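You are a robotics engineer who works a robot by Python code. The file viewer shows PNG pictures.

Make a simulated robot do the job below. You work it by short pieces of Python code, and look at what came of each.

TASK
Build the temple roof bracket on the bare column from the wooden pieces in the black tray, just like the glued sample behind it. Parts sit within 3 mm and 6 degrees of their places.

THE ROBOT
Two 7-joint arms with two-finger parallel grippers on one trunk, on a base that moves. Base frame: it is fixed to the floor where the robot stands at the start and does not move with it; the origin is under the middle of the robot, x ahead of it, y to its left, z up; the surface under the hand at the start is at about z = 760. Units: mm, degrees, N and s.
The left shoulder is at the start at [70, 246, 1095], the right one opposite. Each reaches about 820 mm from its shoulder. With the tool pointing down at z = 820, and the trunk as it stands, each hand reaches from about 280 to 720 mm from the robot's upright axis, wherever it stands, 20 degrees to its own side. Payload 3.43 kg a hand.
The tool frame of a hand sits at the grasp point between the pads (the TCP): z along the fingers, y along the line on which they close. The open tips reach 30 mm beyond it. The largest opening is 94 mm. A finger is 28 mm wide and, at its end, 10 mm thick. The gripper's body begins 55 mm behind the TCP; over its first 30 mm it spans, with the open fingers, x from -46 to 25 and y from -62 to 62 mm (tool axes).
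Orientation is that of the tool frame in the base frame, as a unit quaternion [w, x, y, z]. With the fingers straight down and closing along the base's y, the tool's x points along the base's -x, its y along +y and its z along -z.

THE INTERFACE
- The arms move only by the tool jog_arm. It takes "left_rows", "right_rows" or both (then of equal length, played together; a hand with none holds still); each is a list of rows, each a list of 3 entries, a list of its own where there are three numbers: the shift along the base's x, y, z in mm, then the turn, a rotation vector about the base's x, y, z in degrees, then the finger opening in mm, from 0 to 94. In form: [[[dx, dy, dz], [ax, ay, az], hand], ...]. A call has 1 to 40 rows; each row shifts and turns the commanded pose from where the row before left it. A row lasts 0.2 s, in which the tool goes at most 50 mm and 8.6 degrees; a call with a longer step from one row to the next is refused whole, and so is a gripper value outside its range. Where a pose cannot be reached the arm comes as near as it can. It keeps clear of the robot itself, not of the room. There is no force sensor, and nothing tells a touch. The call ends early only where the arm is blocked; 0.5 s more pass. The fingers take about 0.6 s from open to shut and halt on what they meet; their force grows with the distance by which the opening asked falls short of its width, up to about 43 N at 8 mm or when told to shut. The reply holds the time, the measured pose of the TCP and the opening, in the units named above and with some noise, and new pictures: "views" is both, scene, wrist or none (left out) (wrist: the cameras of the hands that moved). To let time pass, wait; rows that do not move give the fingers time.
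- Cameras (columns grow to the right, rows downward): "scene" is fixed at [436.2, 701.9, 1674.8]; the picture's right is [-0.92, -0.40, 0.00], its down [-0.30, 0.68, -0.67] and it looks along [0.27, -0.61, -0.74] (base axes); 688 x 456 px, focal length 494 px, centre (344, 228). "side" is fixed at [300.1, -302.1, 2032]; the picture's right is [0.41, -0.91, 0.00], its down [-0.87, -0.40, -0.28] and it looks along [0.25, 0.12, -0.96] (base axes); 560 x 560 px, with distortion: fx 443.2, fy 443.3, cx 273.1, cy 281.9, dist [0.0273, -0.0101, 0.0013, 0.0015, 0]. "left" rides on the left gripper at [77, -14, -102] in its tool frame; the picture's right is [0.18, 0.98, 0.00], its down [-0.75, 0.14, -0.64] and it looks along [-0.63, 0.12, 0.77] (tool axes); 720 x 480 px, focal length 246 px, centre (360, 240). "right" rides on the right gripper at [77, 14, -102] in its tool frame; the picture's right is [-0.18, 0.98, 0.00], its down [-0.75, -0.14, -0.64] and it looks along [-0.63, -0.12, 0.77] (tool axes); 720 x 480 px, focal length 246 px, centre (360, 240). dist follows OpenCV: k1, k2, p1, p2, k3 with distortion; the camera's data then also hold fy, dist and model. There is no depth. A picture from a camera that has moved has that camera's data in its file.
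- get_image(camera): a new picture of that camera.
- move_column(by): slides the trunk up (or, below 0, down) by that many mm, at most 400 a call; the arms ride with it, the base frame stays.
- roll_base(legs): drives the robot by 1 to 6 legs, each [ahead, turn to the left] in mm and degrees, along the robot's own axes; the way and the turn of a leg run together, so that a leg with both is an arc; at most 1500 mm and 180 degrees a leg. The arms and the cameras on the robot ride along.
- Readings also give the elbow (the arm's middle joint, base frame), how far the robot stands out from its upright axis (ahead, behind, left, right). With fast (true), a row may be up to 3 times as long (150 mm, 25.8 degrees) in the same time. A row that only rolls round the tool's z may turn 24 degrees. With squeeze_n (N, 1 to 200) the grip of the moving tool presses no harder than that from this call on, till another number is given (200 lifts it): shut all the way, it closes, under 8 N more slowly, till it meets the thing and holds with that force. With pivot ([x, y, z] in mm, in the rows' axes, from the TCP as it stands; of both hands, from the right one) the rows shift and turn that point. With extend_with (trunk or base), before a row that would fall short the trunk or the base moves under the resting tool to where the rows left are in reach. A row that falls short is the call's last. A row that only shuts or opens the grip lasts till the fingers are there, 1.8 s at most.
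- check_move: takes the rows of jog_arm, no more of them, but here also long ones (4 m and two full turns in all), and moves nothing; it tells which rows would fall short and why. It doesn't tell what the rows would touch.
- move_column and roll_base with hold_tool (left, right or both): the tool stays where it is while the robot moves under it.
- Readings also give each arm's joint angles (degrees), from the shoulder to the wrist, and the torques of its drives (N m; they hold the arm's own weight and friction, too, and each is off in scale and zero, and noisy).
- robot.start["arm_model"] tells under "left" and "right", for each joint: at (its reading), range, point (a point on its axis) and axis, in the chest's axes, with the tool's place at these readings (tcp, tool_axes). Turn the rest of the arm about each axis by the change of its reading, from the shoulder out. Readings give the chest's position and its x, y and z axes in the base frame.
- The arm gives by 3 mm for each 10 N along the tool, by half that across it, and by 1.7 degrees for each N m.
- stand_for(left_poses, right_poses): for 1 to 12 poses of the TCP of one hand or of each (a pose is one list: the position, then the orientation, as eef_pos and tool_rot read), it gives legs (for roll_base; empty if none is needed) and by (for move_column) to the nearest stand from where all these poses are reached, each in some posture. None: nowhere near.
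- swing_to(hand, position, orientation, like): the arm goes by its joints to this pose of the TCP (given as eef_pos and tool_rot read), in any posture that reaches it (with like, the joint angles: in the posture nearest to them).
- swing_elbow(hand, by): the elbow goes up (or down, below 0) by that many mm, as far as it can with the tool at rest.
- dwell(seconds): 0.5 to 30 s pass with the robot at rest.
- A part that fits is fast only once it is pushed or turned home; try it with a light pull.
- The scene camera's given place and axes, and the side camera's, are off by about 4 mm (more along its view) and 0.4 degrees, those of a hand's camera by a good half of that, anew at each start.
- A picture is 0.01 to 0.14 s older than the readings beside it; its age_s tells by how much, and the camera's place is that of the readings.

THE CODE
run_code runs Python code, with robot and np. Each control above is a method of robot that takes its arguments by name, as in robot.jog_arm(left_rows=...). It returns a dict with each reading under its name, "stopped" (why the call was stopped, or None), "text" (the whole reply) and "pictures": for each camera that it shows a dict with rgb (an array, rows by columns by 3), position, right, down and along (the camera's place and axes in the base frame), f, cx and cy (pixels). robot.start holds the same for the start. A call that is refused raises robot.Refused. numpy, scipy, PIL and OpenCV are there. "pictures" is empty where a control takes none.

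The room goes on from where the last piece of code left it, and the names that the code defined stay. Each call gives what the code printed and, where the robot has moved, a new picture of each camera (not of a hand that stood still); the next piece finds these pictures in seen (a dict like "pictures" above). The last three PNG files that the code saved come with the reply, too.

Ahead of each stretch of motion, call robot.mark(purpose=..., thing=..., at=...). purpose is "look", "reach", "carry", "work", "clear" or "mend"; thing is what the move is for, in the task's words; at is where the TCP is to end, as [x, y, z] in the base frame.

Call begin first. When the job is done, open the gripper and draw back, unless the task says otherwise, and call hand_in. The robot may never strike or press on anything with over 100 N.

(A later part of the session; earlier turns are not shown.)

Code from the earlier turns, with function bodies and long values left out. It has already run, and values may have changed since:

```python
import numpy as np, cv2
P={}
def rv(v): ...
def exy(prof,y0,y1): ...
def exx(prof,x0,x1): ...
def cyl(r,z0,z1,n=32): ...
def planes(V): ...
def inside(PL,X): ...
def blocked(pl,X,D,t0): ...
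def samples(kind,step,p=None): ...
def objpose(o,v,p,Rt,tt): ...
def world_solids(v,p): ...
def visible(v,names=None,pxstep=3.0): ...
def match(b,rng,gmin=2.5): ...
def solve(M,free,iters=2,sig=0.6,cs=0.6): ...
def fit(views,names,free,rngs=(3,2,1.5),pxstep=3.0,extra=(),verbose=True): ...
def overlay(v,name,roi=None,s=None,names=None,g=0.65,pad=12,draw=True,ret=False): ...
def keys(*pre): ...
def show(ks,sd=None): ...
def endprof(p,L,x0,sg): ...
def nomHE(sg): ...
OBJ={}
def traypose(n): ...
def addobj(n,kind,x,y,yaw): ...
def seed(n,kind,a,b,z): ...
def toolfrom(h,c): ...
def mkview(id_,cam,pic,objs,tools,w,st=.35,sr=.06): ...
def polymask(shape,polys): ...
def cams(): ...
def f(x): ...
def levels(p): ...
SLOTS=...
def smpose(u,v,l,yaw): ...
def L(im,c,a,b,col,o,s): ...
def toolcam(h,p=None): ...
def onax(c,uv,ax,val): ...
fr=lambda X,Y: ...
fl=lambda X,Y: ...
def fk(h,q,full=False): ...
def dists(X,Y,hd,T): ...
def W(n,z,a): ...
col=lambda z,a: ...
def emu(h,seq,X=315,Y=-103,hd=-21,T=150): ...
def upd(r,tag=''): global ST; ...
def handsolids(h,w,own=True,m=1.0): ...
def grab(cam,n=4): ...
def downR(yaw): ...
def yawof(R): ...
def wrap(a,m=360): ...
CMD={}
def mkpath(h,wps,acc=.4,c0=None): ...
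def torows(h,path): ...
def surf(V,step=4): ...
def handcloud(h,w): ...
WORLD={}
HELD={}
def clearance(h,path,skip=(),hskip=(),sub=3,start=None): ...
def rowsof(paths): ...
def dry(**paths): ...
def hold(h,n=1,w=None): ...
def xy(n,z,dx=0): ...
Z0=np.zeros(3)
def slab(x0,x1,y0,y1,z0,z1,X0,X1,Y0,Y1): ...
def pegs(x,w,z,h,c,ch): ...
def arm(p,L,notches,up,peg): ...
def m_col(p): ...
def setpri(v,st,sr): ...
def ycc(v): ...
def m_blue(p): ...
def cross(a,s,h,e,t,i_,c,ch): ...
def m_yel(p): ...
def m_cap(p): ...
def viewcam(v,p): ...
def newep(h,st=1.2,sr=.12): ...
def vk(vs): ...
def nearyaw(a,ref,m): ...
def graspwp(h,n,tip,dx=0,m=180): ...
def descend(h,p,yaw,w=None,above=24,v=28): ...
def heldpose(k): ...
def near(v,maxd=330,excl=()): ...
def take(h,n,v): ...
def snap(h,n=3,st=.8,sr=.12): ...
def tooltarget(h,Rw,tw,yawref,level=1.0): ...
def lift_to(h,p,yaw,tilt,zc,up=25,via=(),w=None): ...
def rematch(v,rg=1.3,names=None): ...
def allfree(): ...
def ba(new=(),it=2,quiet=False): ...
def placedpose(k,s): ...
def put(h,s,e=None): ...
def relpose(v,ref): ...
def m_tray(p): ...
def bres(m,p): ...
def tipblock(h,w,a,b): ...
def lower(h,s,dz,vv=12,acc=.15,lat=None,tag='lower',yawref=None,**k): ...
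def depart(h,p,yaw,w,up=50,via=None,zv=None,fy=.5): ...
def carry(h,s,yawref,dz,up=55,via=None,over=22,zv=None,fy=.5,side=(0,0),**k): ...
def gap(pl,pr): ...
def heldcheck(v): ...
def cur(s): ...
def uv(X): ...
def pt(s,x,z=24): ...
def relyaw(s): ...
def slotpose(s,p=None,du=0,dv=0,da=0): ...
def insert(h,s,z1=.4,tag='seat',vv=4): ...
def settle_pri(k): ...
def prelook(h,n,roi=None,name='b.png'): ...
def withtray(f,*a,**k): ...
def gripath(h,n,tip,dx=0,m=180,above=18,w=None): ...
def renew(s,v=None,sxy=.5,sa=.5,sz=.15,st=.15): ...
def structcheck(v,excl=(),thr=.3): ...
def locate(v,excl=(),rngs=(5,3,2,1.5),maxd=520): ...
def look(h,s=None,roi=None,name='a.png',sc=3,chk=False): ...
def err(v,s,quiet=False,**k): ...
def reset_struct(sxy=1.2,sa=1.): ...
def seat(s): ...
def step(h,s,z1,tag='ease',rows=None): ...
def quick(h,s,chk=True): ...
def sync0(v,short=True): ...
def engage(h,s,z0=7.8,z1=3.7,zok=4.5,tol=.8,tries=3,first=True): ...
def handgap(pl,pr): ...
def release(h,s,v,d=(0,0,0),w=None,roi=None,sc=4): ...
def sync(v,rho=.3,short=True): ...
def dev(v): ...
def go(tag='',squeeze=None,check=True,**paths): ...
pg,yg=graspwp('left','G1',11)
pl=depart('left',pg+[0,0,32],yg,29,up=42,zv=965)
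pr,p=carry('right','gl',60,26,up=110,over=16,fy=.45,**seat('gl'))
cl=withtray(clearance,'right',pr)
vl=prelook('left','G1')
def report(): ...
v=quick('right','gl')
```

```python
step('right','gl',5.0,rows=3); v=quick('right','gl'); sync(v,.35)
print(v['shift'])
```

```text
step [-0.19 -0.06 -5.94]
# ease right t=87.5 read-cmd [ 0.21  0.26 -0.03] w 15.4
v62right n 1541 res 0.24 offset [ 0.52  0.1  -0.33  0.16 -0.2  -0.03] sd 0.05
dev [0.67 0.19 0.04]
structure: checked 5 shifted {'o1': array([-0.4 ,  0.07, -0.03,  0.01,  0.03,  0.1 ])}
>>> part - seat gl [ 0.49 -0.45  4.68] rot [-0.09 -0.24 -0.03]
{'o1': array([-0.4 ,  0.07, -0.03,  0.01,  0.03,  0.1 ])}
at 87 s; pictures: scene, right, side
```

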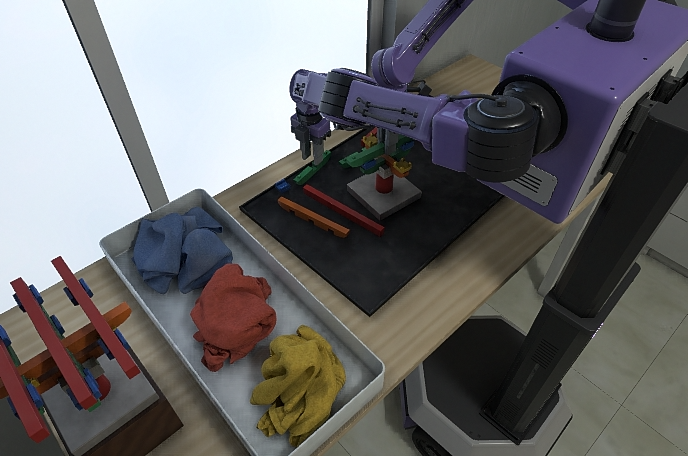

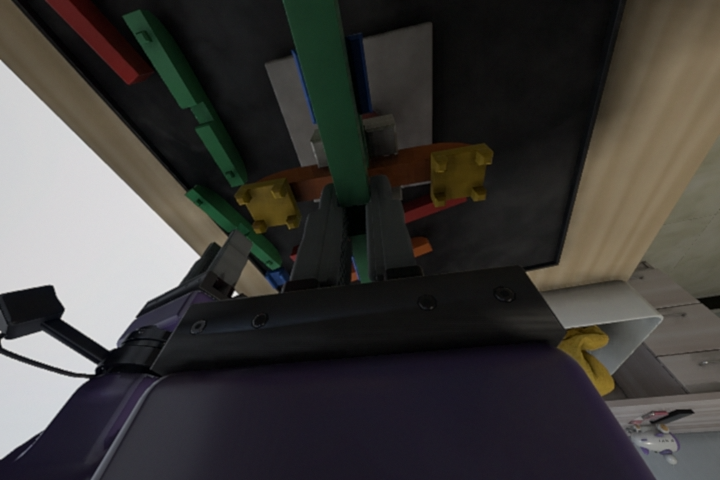

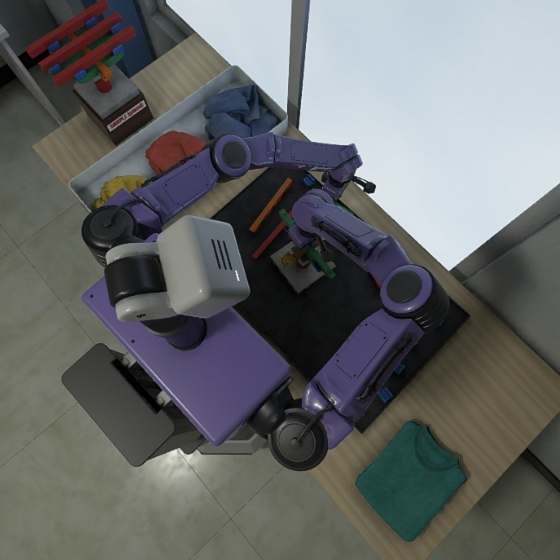

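```python
step('right','gl',0.6,rows=2); v=quick('right','gl'); print(v['shift']); v['hc']=heldcheck(v)
```

```text
step [-0.13  0.06 -4.08]
# ease right t=88.2 read-cmd [ 0.21 -0.84 -0.33] w 15.4
v63right n 1559 res 0.23 offset [ 0.11 -0.13  0.24 -0.03  0.27 -0.02] sd 0.05
dev [ 0.31 -0.04  0.23]
structure: checked 5 shifted none
>>> part - seat gl [-0.15 -0.03  0.84] rot [ 0.21  0.16 -0.02]
{}
held change [-0.05 -0.12 -0.15  0.21  0.15 -0.18] sd [0.34 0.1  0.4  0.19 0.51 0.1 ]
at 88 s; pictures: scene, right, side
```

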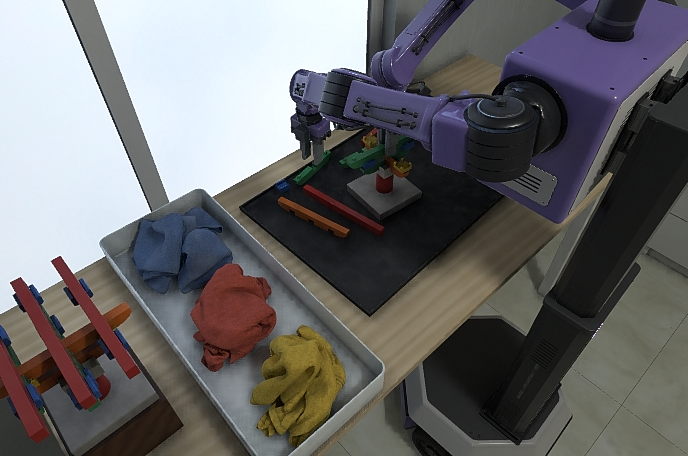

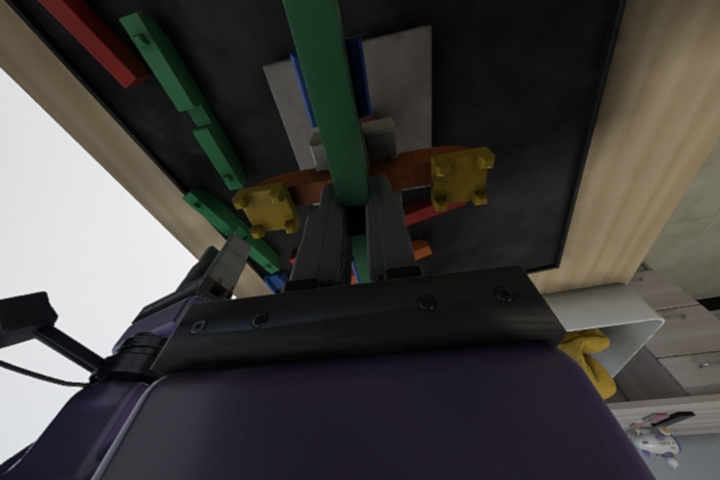

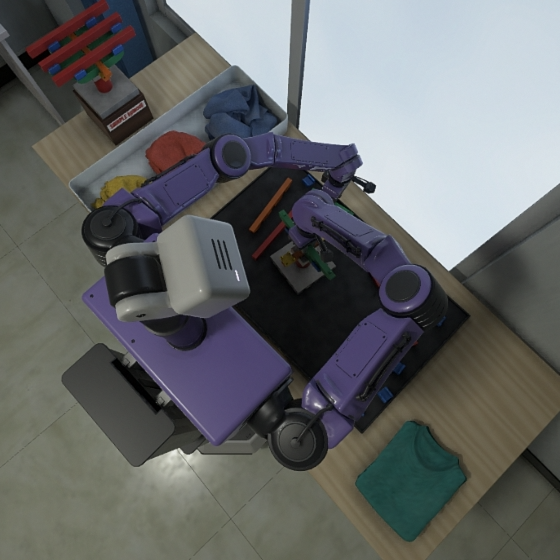

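```python
v=release('right','gl',v)
print({k:type(x) for k,x in OBJ.items()}.keys() if isinstance(OBJ,dict) else type(OBJ))
print([k for k in P if not any(k.startswith(a) for a in ('v','@','h','B','G','R','Y','O'))][:80])
print({k:round(P[k],2) for k in P if '.' not in k})
```

```text
# open right t=88.8 read-cmd [ 0.51 -0.94 -0.63] w 24.5
v64right n 1487 res 0.23 offset [ 0.32 -0.16 -0.1  -0.03  0.27 -0.01] sd 0.05
v64right n 211 of 302 med 0.20 | 
FREE FIT [-0.25 -0.15 -0.04  2.07  0.69 -0.65]
Traceback (most recent call last):
  File "code80", line 1, in <module>
    v=release('right','gl',v)
  File "code64", line 23, in release
    if abs(free[0])>1.3 or max(abs(free[1]),abs(free[2]))>2: overlay(v2,'a.png',(200,0,560,290),4,g=.55); globals()['vbad']=v2; raise RuntimeError('not seated?')
                                                                                                                                ^^^^^^^^^^^^^^^^^^^^^^^^^^^^^^^^^
RuntimeError: not seated?
at 89 s; pictures: scene, right, side, a.png
```

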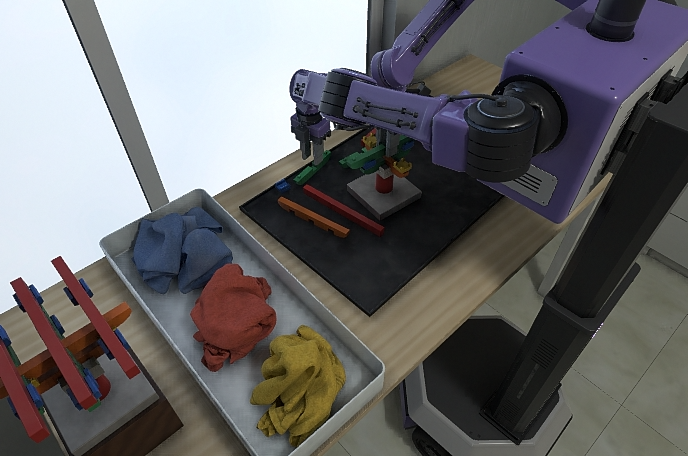

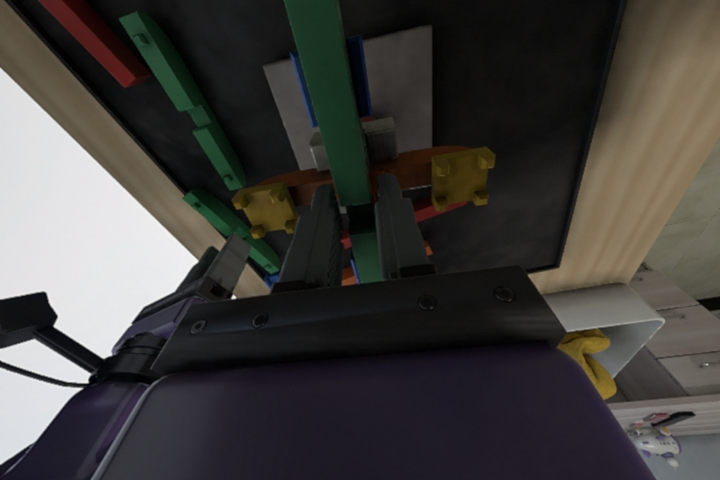

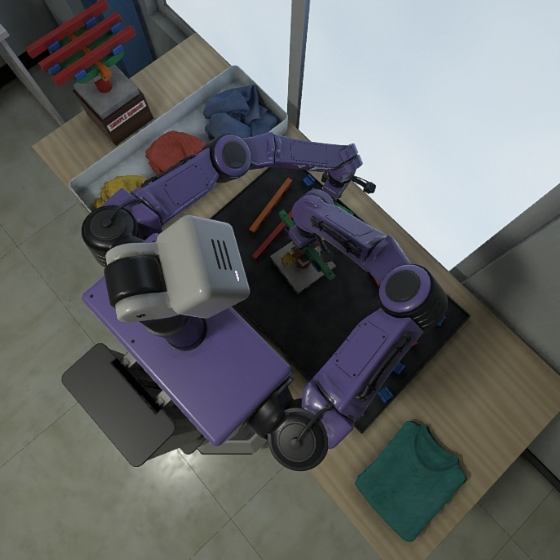

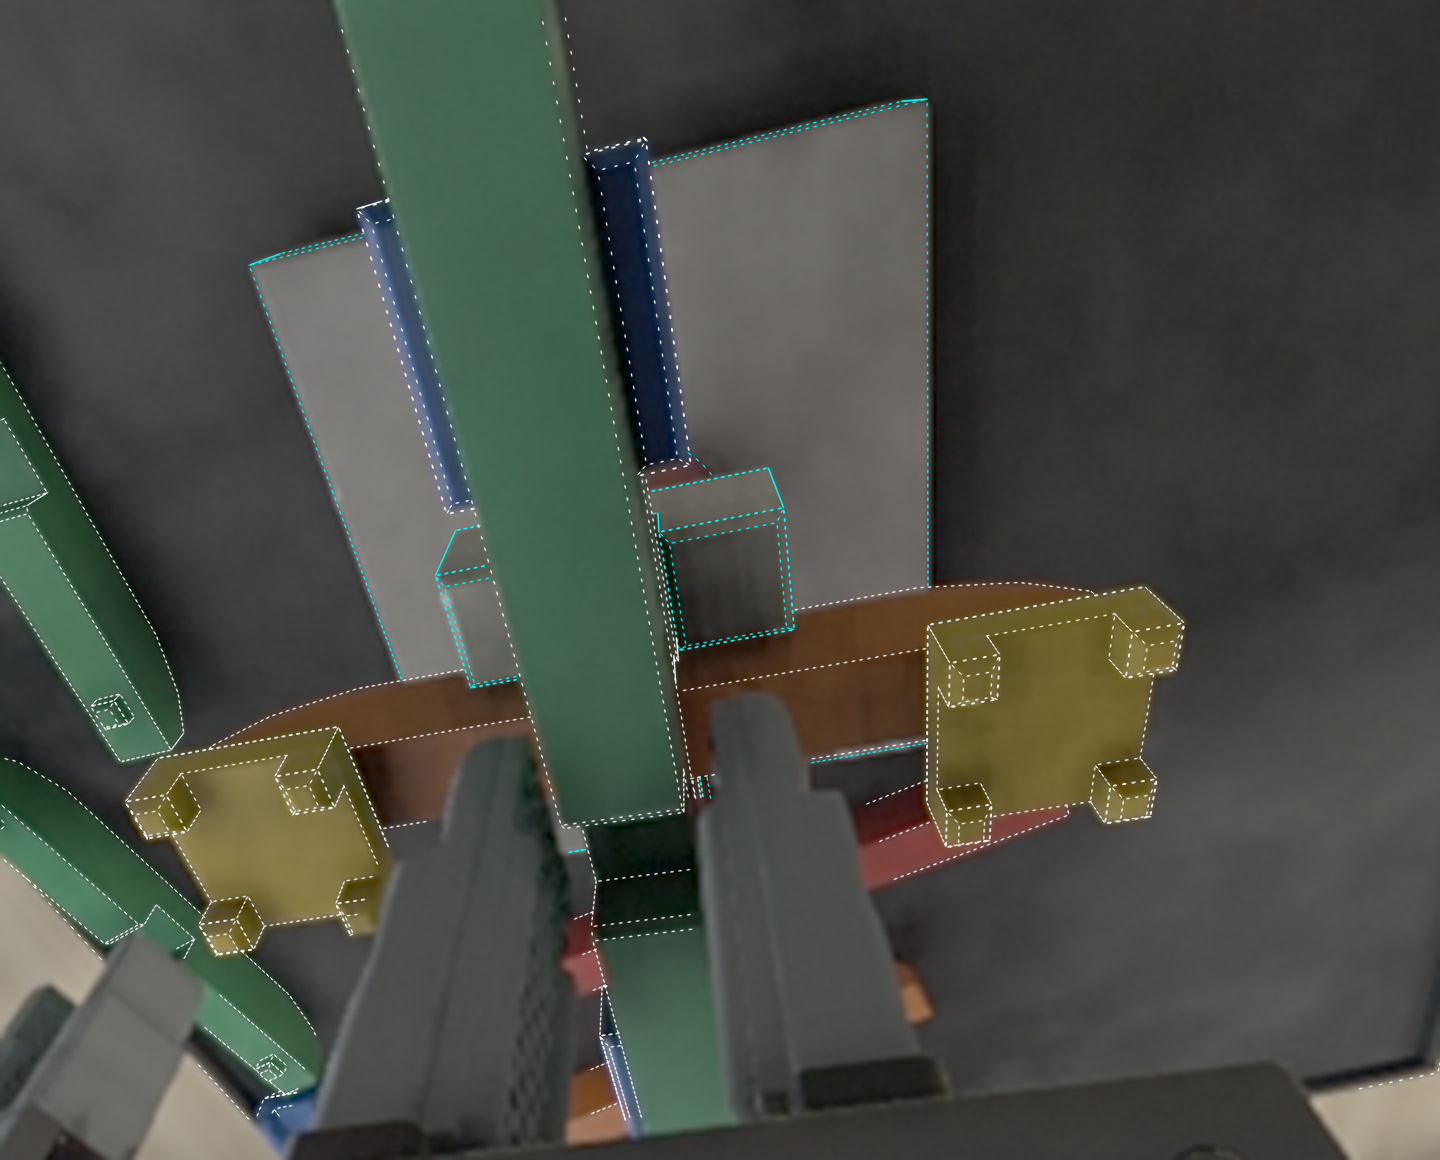

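```python
def finish(h,s,v2):
    k='@'+s; settle_pri(k)
    for a in 'zab': P[k+'.'+a]=0.
    for q in structcheck(v2,excl=[k]): renew(q,v2)
    ba([v2],quiet=True); print('PLACED',s,np.array([P[a] for a in keys(k+'.')])); v2['used']=True; sync(v2,0); return v2
v=finish('right','gl',vbad); print(HELD['right'] if HELD.get('right') else 'right free')
print({k:round(float(P[k]),2) for k in P if '.' not in k})
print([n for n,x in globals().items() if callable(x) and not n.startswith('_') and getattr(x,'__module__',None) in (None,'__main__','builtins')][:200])
```

```text
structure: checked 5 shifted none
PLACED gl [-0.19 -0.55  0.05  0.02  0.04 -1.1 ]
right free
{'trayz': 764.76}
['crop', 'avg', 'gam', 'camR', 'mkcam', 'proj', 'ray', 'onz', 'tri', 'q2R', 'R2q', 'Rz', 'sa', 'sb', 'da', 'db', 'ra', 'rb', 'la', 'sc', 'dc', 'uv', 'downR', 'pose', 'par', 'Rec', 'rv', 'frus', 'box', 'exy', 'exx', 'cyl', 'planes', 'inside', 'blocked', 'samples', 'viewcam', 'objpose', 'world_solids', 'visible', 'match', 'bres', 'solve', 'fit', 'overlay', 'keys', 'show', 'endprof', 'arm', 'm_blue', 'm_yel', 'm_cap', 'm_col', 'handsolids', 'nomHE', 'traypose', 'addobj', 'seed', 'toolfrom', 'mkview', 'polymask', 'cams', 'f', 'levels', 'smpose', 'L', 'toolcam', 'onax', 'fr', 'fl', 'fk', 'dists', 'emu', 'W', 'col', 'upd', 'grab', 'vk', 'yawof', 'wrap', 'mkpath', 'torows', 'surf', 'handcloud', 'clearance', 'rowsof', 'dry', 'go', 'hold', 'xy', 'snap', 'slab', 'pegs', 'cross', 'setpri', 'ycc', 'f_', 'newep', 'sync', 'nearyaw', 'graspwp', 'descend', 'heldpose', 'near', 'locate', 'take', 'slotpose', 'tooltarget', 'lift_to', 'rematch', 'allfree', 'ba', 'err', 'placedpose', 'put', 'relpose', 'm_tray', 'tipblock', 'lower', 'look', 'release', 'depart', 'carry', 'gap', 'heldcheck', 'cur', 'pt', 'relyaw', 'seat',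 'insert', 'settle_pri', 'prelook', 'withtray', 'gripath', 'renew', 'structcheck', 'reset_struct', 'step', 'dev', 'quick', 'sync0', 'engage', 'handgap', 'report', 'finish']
at 89 s; pictures: none, as the robot has not moved
```

```python
vl=prelook('left','G1'); sync(vl,0,short=False)
pl,pg,cl=gripath('left','G1',11,w=29)
c=CMD['right']; pG2,yG2=graspwp('right','G2',11); print(pG2,yG2,c['p'],c['yaw'],c['w'])
pr=mkpath('right',[dict(p=c['p']+[0,0,45],r=20,v=30,tilt=Z0),dict(p=[738,-335,975],yaw=yG2,w=29)],acc=.33)
print(len(pl),len(pr),withtray(clearance,'right',pr),handgap(pl,pr))
print([ (np.round(a['p']).astype(int).tolist(),round(float(a['w']))) for a in pr])
```

```text
v65left n 534 res 0.11 offset [-0.42 -0.82  0.04 -0.03 -0.14 -0.  ] sd 0.10
G1 moved by [ 0.18  0.08 -0.01] resid 0.12 found 0.78
grip clearance [(3.5, 3, 'hand', 'TRAY'), (7.8, 1, 'hand', 'G1')]
[ 831.31 -315.28  805.77] 62.77740968051802 [ 721.29 -202.34  940.53] 59.932031020026216 25
6 7 [(5.4, 0, 'hand', '@gl'), (13.0, 0, 'hand', '@y+'), (13.0, 0, 'hand', '@y-'), (18.2, 0, 'hand', '@b1-'), (18.4, 0, 'hand', '@b1+'), (20.1, 0, 'hand', '@o1'), (20.2, 0, 'hand', '@g1')] [88, 94, 93, 97, 108, 116, 119]
[([721, -202, 948], 25), ([721, -202, 969], 25), ([725, -229, 983], 26), ([730, -272, 980], 27), ([734, -307, 977], 28), ([737, -328, 976], 29), ([738, -335, 975], 29)]
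at 89 s; pictures: none, as the robot has not moved
```

```python
robot.mark(purpose='reach',thing='short green arm',at=np.round(pg).tolist())
r=go('grip',squeeze=22,left=pl+hold2(pl,2) if 'hold2' in globals() else pl+[pl[-1]],right=pr)
g=snap('left'); take('left','G1',g); ba([g],quiet=True); sync(g,0)
v=snap('right'); locate(v,excl=['@gl'],rngs=(4,2.5,1.5)); renew('gl',v,.7,.7)
k=WORLD['@gl']['name']; sd,_=fit([v],[k],keys(k+'.'),rngs=(3,2,1.5)); show(keys(k+'.'),sd)
overlay(v,'a.png',(200,0,560,290),3,g=.55)
```

```text
# grip left t=90.7 read-cmd [ 0.05 -1.23  1.53] w 15.7
# grip right t=90.7 read-cmd [ 0.6 -1.2  2.4] w 28.7
v66left n 434 res 0.10 offset [ 0.01  0.08  0.58  0.04 -0.07 -0.09] sd 0.23
as it lay, in tool frame [ 0.12  0.04 41.58] yaw 0.09206358720710739
v66left n 181 of 219 med 0.12 | 
hG1.x=-0.06(0.11)  hG1.y=-0.14(0.11)  hG1.z=41.65(0.17)  hG1.a=0.05(0.23)  hG1.b=-0.17(0.19)  hG1.c=-0.00(0.07)
v67right n 757 res 0.18 offset [ 1.22 -0.65  2.94  0.05 -0.27 -0.22] sd 0.15
v67right n 111 of 132 med 0.22 | 
@gl#1.x=-0.19(0.22)  @gl#1.y=-0.52(0.18)  @gl#1.z=-0.01(0.15)  @gl#1.a=-0.05(0.15)  @gl#1.b=-0.03(0.14)  @gl#1.c=-0.33(0.13)
at 91 s; pictures: scene, right, left, side, a.png
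```

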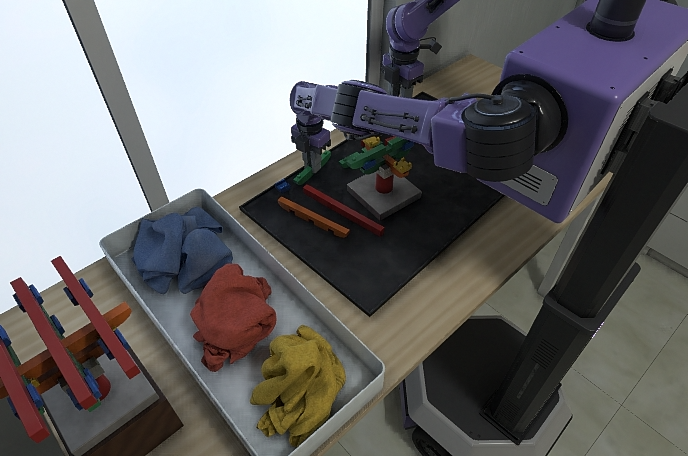

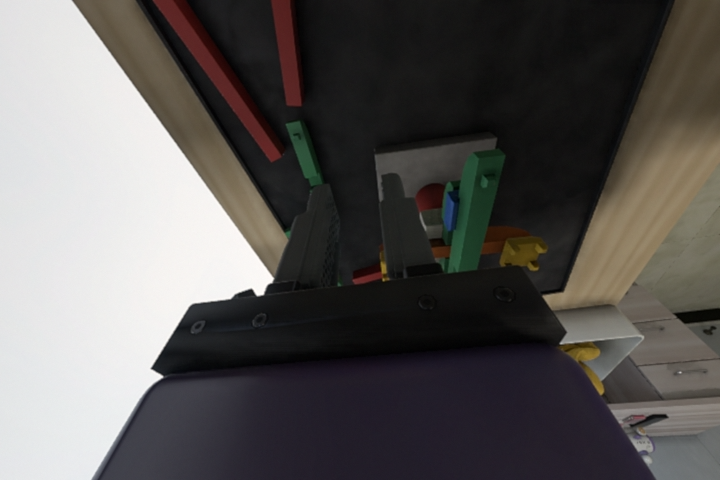

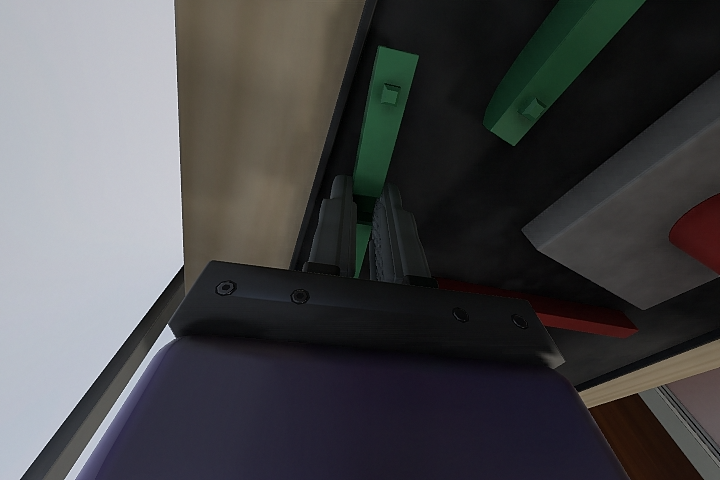

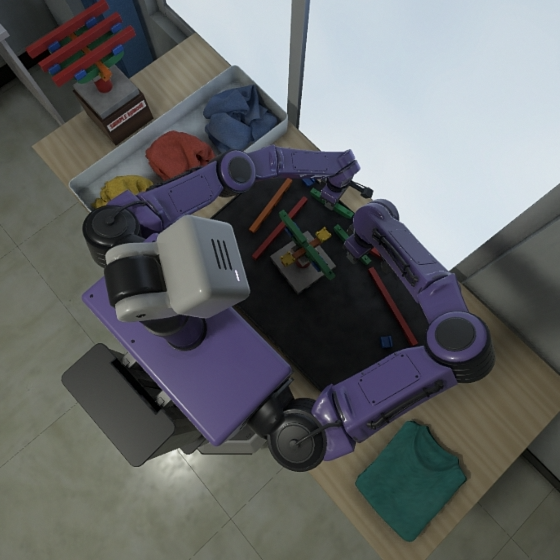

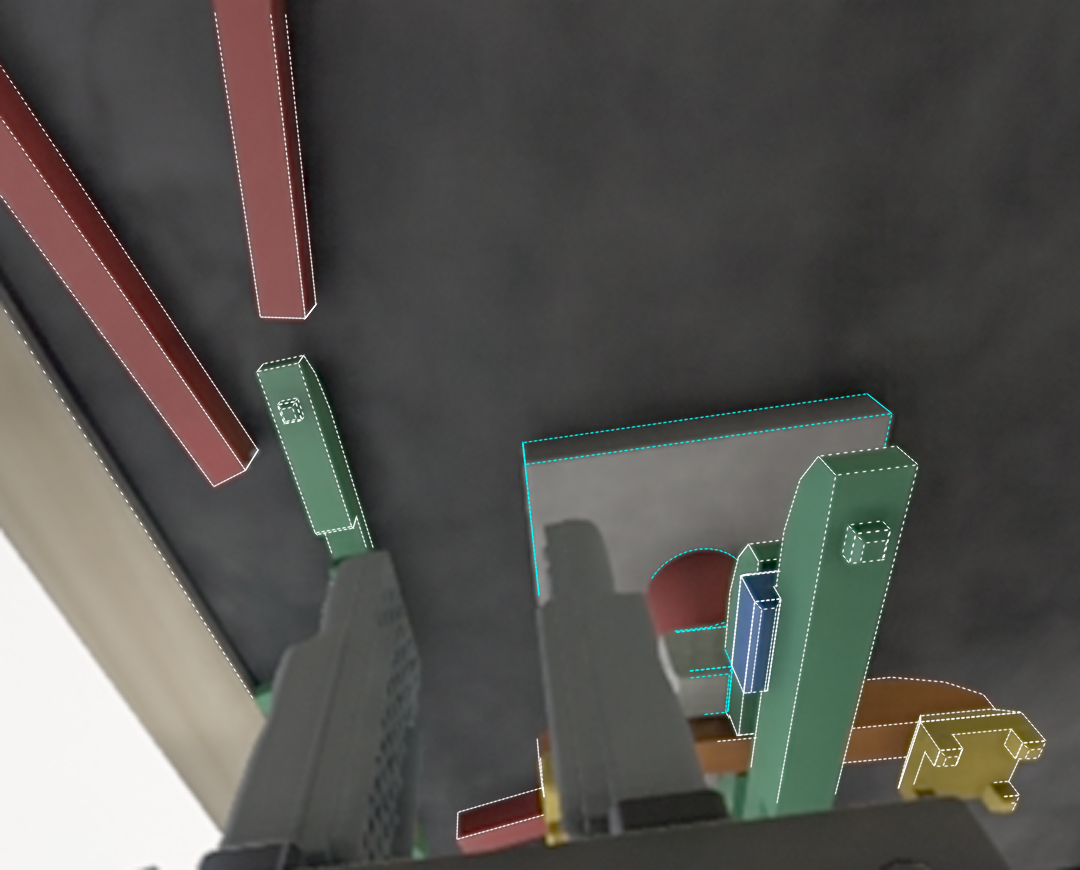

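```python
ba([v],quiet=True); sync(v,0,short=False)
print(seat('g+'))
pl,p=carry('left','g+',60,24,up=130,over=28,via=(815,-135),zv=1008,fy=.6,**seat('g+'))
print(len(pl),p,withtray(clearance,'left',pl))
print([ (np.round(a['p']).astype(int).tolist()) for a in pl])
pG2,yG2=graspwp('right','G2',11)
pr0=mkpath('right',[dict(p=[805,-350,930],r=50),dict(p=pG2+[0,0,46],yaw=yG2,r=12),dict(p=pG2+[0,0,32],v=14)],acc=.25)
for d in (4,6,8):
    pr=hold('right',d)+pr0; print(d,len(pr),handgap(pl,pr))
print(withtray(clearance,'right',pr))
```

```text
{'du': np.float64(0.377829430333273), 'dv': np.float64(-0.0920876770007652), 'da': np.float64(-0.1634057477387941)}
15 [ 669.   -171.84  948.43] [(5.6, 0, 'part', 'TRAY'), (5.8, 0, 'hand', 'TRAY'), (9.3, 0, 'part', 'B2'), (15.9, 14, 'part', '@y+'), (23.7, 1, 'part', 'R1'), (23.8, 9, 'part', '@gl')]
[[932, -208, 812], [932, -208, 832], [932, -208, 861], [932, -208, 889], [931, -208, 918], [915, -198, 946], [883, -178, 966], [849, -159, 985], [811, -149, 998], [769, -148, 1004], [727, -157, 1003], [690, -166, 1002], [670, -172, 992], [669, -172, 979], [669, -172, 972]]
4 12 [119, 116, 110, 109, 106, 81, 36, 21, 12, 34, 66, 91, 103, 104, 102]
6 14 [119, 116, 110, 109, 109, 97, 64, 37, 29, 34, 63, 92, 103, 104, 102]
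8 16 [119, 116, 110, 109, 109, 97, 68, 48, 33, 20, 41, 85, 98, 98, 100, 102]
[(13.5, 15, 'hand', '@y-'), (19.1, 15, 'hand', 'G2')]
at 91 s; pictures: none, as the robot has not moved
```

```python
for via in ((845,-85),(830,-60)):
    pl,p=carry('left','g+',60,24,up=120,over=28,via=via,zv=1005,fy=.4,**seat('g+'))
    print(via,len(pl),withtray(clearance,'left',pl))
    for d in (5,6,7,8):
        pr=hold('right',d)+pr0; print(d,len(pr),handgap(pl,pr))
```

```text
(845, -85) 15 [(5.8, 0, 'part', 'TRAY'), (6.0, 0, 'hand', 'TRAY'), (9.3, 0, 'part', 'B2'), (15.9, 14, 'part', '@y+'), (22.6, 9, 'part', '@gl'), (23.7, 1, 'part', 'R1')]
5 13 [119, 115, 109, 109, 109, 94, 78, 74, 60, 52, 69, 94, 103, 104, 102]
6 14 [119, 115, 109, 109, 109, 99, 86, 77, 68, 58, 70, 94, 103, 104, 102]
7 15 [119, 115, 109, 109, 109, 99, 89, 81, 68, 51, 66, 91, 101, 102, 102]
8 16 [119, 115, 109, 109, 109, 99, 89, 83, 70, 46, 49, 87, 98, 98, 100, 102]
(830, -60) 16 [(5.6, 0, 'part', 'TRAY'), (5.9, 0, 'hand', 'TRAY'), (9.3, 0, 'part', 'B2'), (15.9, 15, 'part', '@y+'), (20.6, 9, 'part', '@gl'), (23.7, 1, 'part', 'R1')]
5 13 [119, 115, 110, 109, 109, 99, 80, 79, 82, 70, 66, 83, 98, 103, 104, 102]
6 14 [119, 115, 110, 109, 109, 103, 89, 85, 90, 78, 69, 81, 98, 103, 104, 102]
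7 15 [119, 115, 110, 109, 109, 103, 93, 92, 93, 79, 72, 81, 99, 103, 104, 102]
8 16 [119, 115, 110, 109, 109, 103, 93, 95, 94, 80, 65, 78, 95, 101, 102, 102]
at 91 s; pictures: none, as the robot has not moved
```

```python
pr=hold('right',6)+pr0
robot.mark(purpose='carry',thing='short green arm',at=np.round(p).tolist())
r=go('carry',left=pl,right=pr)
vr=prelook('right','G2'); sync(vr,0,short=False)
v=look('left','g+',(200,0,560,290),chk=True); sync(v,0,short=False)
```

```text
# carry left t=94.5 read-cmd [-1.1   0.34  3.37] w 15.7 q [113, 26, 56, 122, 77, 70, -29]
# carry right t=94.5 read-cmd [-0.99 -1.51  1.17] w 28.7 q [85, 0, 53, 54, -52, -68, -15]
v68right n 663 res 0.24 offset [-0.3  -0.27  0.67  0.03 -0.06 -0.09] sd 0.08
G2 moved by [0.08 0.27 0.05] resid 0.19 found 0.72
v69left n 1528 res 0.21 offset [-0.4   1.26  1.56 -0.05  0.25  0.35] sd 0.08
held change [ 0.18 -0.03 -0.05 -0.18  0.12 -0.08] sd [0.15 0.08 0.23 0.18 0.31 0.08]
structure: checked 8 shifted {'b1+': array([ 0.1 ,  0.3 ,  0.  , -0.04,  0.02,  0.26])}
seat {'du': 0.39, 'dv': -0.1, 'da': -0.16}
>>> part - seat g+ [ 0.76  1.03 25.56] rot [0.15 0.18 0.28]
at 95 s; pictures: scene, right, left, side, a.png
```

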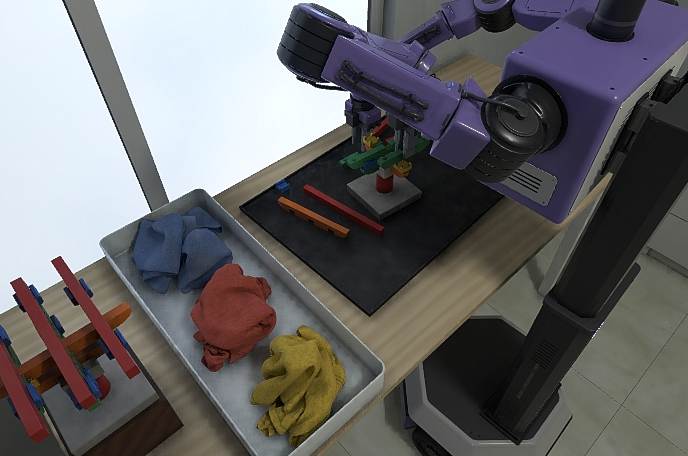

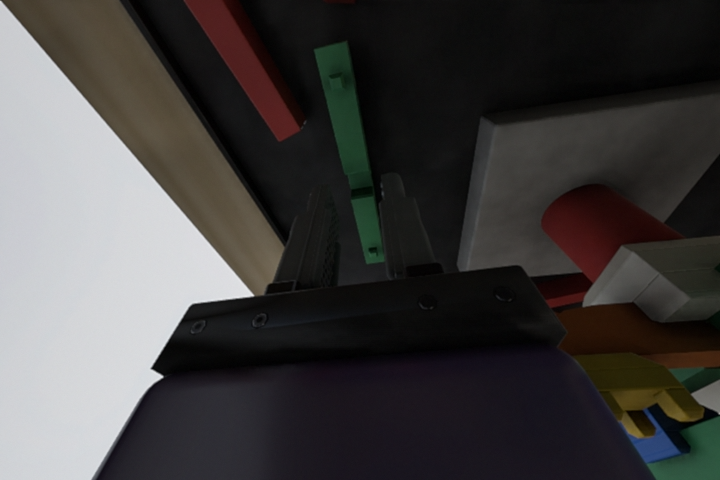

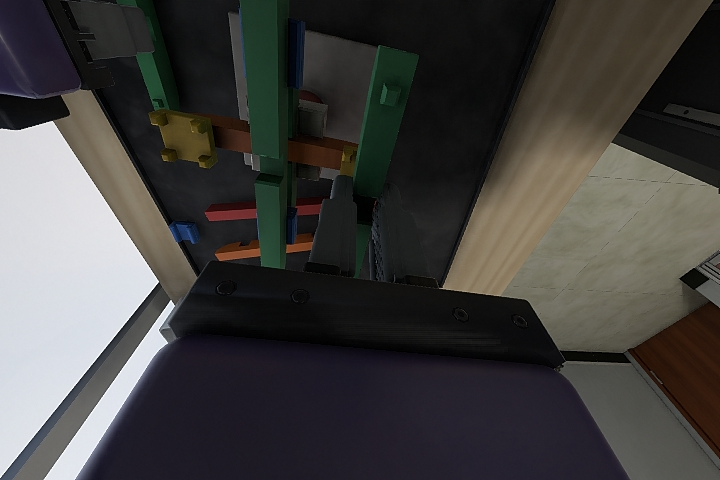

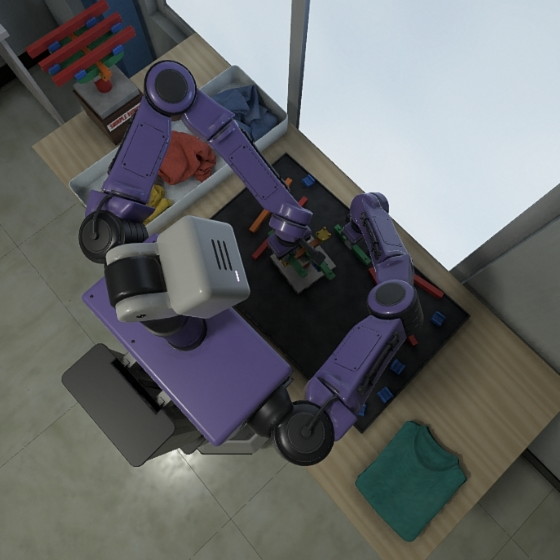

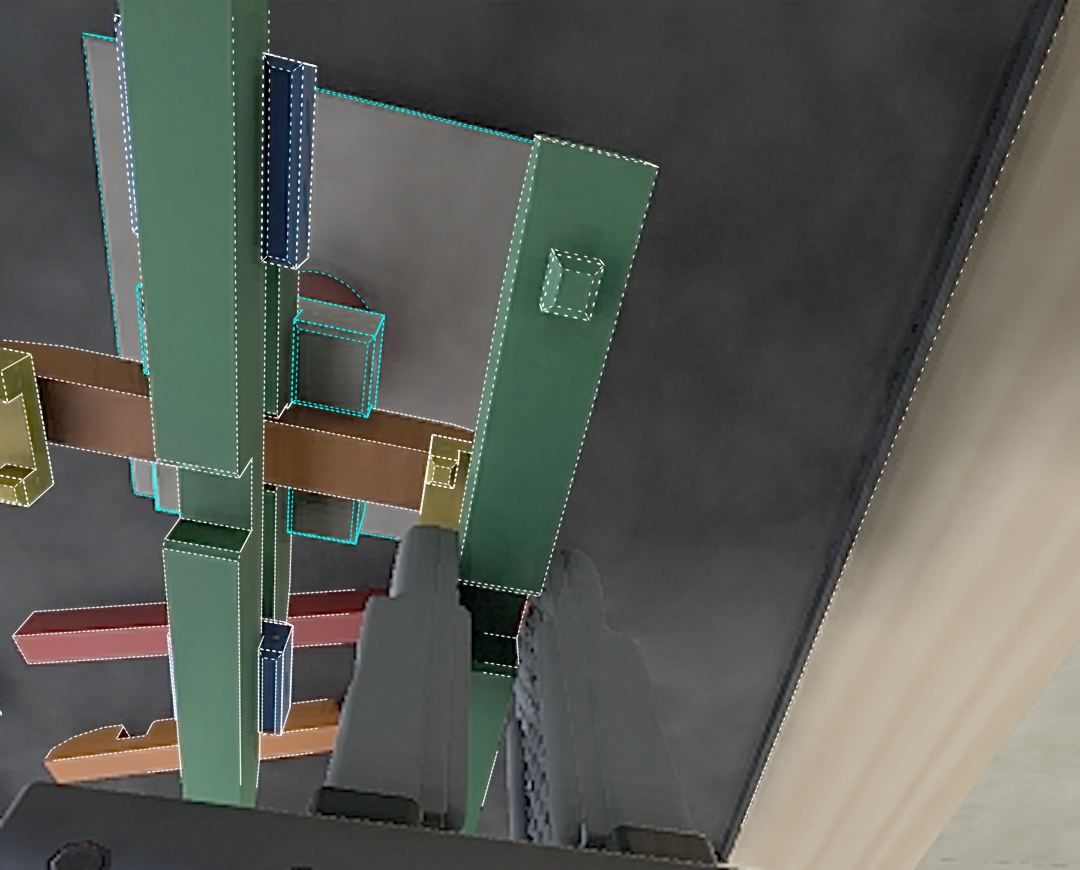

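```python
def lowerpath(h,s,dz,vv=12,acc=.15,lat=None,**k):
    p,yaw,tilt=tooltarget(h,*slotpose(s,**k),CMD[h]['yaw']); c=CMD[h]; z=p[2]+dz; zl=c['p'][2]-(c['p'][2]-z)*.45 if lat is None else c['p'][2]-lat
    return mkpath(h,[dict(p=[p[0],p[1],zl],yaw=yaw,tilt=tilt,r=min(5,(c['p'][2]-zl)*.5),v=vv),dict(p=[p[0],p[1],z],v=vv)],acc=acc)
pl=lowerpath('left','g+',9.8,**seat('g+'))
pr,pg,cl=gripath('right','G2',11,w=29); assert min(c[0] for c in cl if c[3]!='G2')>9
r=go('lower',squeeze=22,left=pl,right=pr+[pr[-1]])
g=snap('right'); take('right','G2',g); ba([g],quiet=True); sync(g,0)
v=quick('left','g+'); sync(v,.35)
```

```text
grip clearance [(7.8, 1, 'hand', 'G2'), (13.4, 0, 'hand', '@y-'), (24.6, 2, 'hand', 'R3')]
# lower left t=97.0 read-cmd [-0.15  0.08  0.8 ] w 15.7
# lower right t=97.0 read-cmd [ 0.5  -0.92 -0.88] w 15.2
v70right n 399 res 0.20 offset [ 0.07 -0.88 -1.04 -0.06 -0.09 -0.08] sd 0.08
as it lay, in tool frame [-0.76  0.54 39.96] yaw 0.08020681052142464
v70right n 151 of 205 med 0.13 | 
hG2.x=-1.10(0.12)  hG2.y=-0.14(0.11)  hG2.z=39.95(0.19)  hG2.a=0.24(0.23)  hG2.b=-0.11(0.20)  hG2.c=-0.24(0.07)
v71left n 1429 res 0.20 offset [ 0.42  1.42 -0.   -0.1   0.21  0.32] sd 0.07
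dev [ 0.42  1.42 -0.  ]
structure: checked 8 shifted none
>>> part - seat g+ [1.29 0.43 9.79] rot [0.13 0.2  0.32]
at 97 s; pictures: scene, right, left, side
```

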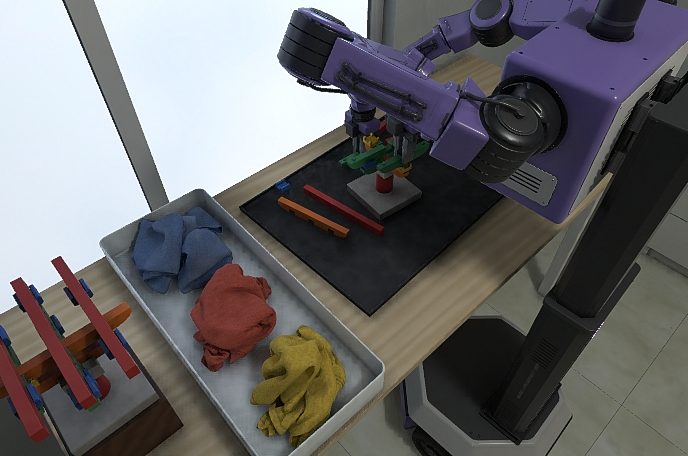

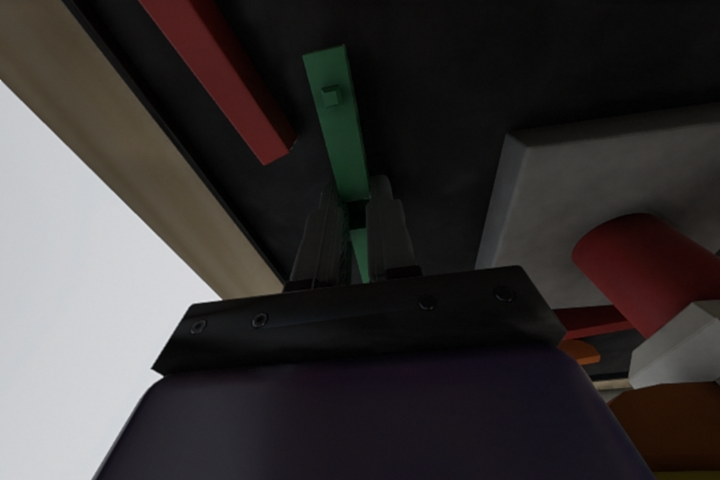

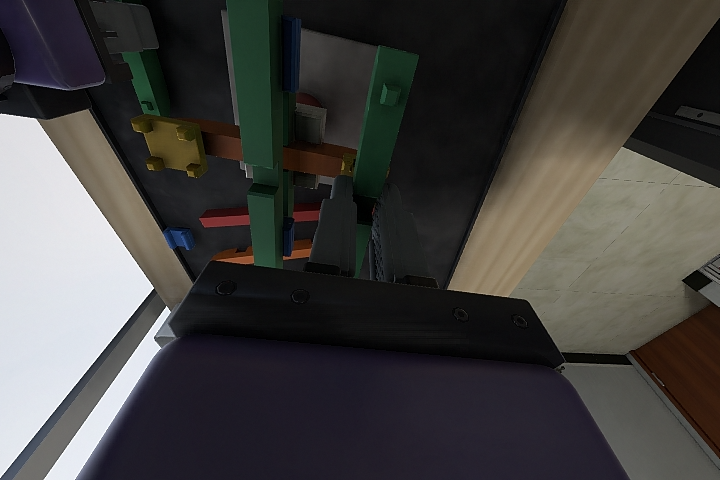

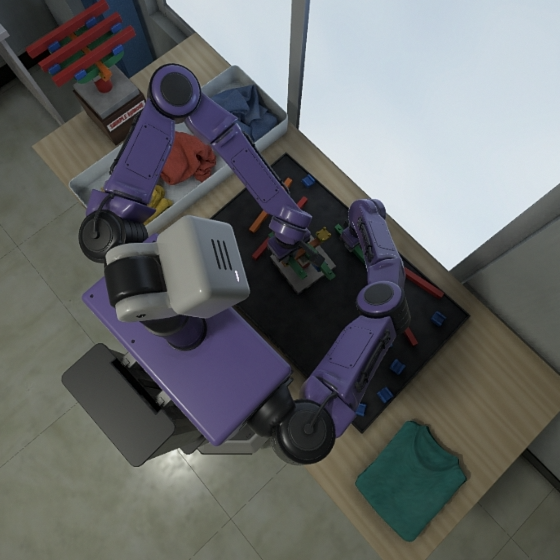

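```python
sync(v,.8)
step('left','g+',5.6,rows=3); v=quick('left','g+'); print(v['shift'])
```

```text
step [-0.34 -1.13 -4.2 ]
# ease left t=98.1 read-cmd [ 1.16 -2.13  2.19] w 15.7
v72left n 1339 res 0.18 offset [ 0.81 -1.   -0.27  0.11 -0.24 -0.22] sd 0.07
dev [ 1.16  0.09 -0.33]
structure: checked 8 shifted {'y+': array([-0.12, -0.71, -0.01, -0.  , -0.04,  0.25])}
>>> part - seat g+ [-0.31 -1.32  5.33] rot [-0.16 -0.22 -0.22]
{'y+': array([-0.12, -0.71, -0.01, -0.  , -0.04,  0.25])}
at 98 s; pictures: scene, left, side
```

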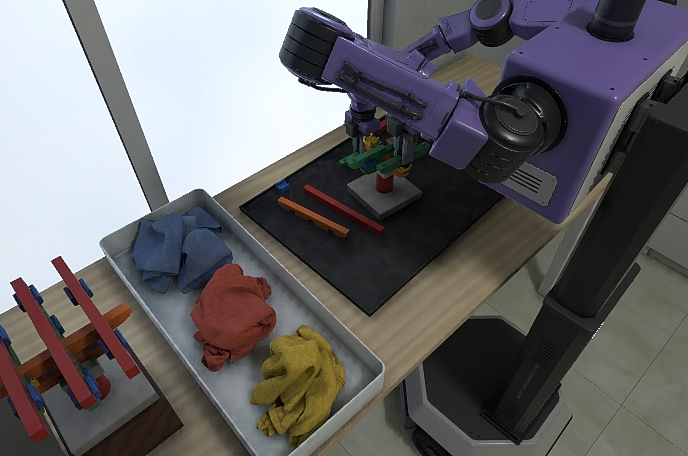

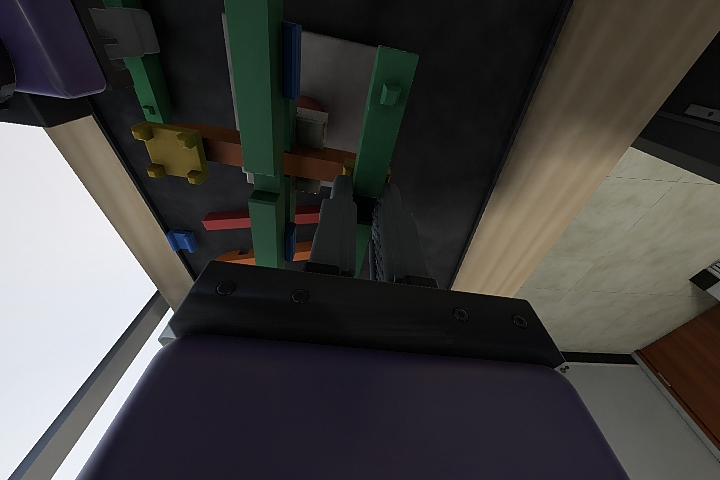

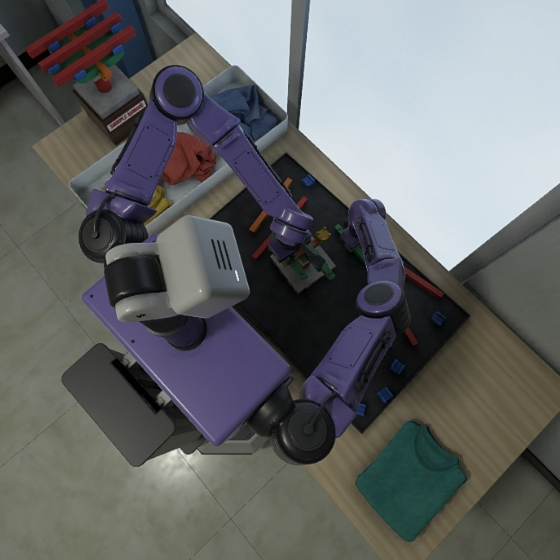

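```python
sync(v,.55)
step('left','g+',1.0,rows=3); v=quick('left','g+'); print(v['shift'])
```

```text
step [-0.36  1.04 -4.44]
# ease left t=98.9 read-cmd [-1.14 -0.93  3.49] w 15.7
v73left n 1372 res 0.18 offset [-0.42  0.55  0.54 -0.    0.17  0.21] sd 0.07
dev [0.14 0.6  0.41]
structure: checked 8 shifted {'o1': array([ 0.36, -0.  , -0.04,  0.08, -0.02, -0.12])}
>>> part - seat g+ [0.21 0.74 1.54] rot [0.14 0.09 0.21]
{'o1': array([ 0.36, -0.  , -0.04,  0.08, -0.02, -0.12])}
at 99 s; pictures: scene, left, side
```

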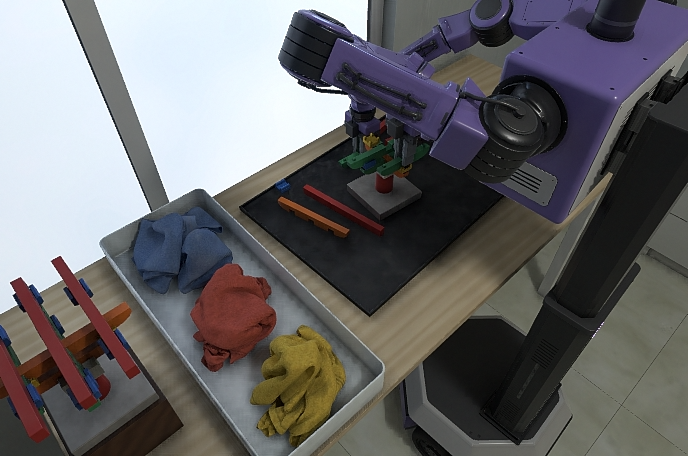

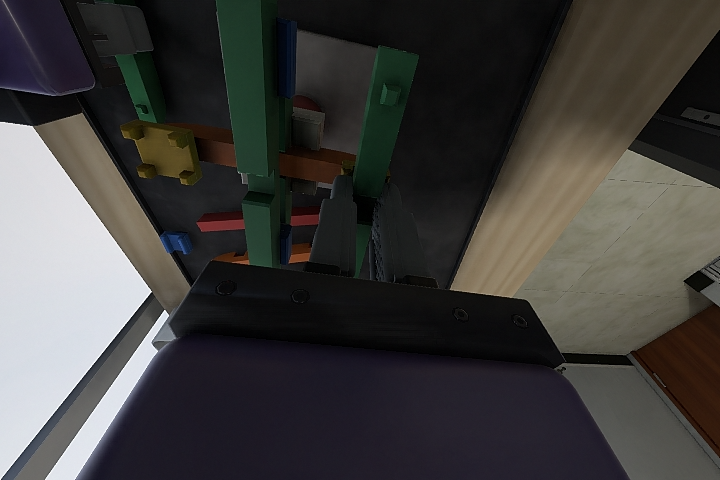

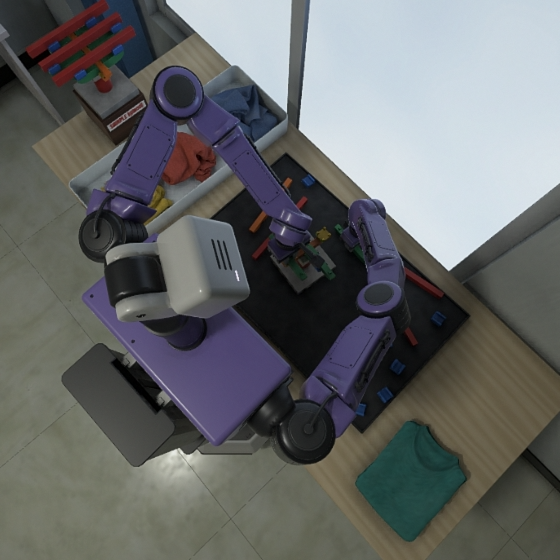

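```python
try: v=release('left','g+',v,d=(0,-.4,-1.1),roi=(100,0,460,290),sc=3)
except RuntimeError as e: print(e)
```

```text
# open left t=99.8 read-cmd [-0.39 -0.14  2.29] w 25.6
v74left n 1334 res 0.19 offset [-0.36  0.86  0.41  0.03  0.13  0.14] sd 0.06
v74left n 347 of 415 med 0.21 | 
FREE FIT [ 1.05  0.32 -0.34 -0.59 -0.35  0.09]
structure: checked 8 shifted none
PLACED g+ [ 0.8   0.46 -0.04 -0.07 -0.    0.14]
at 100 s; pictures: scene, left, side, a.png
```

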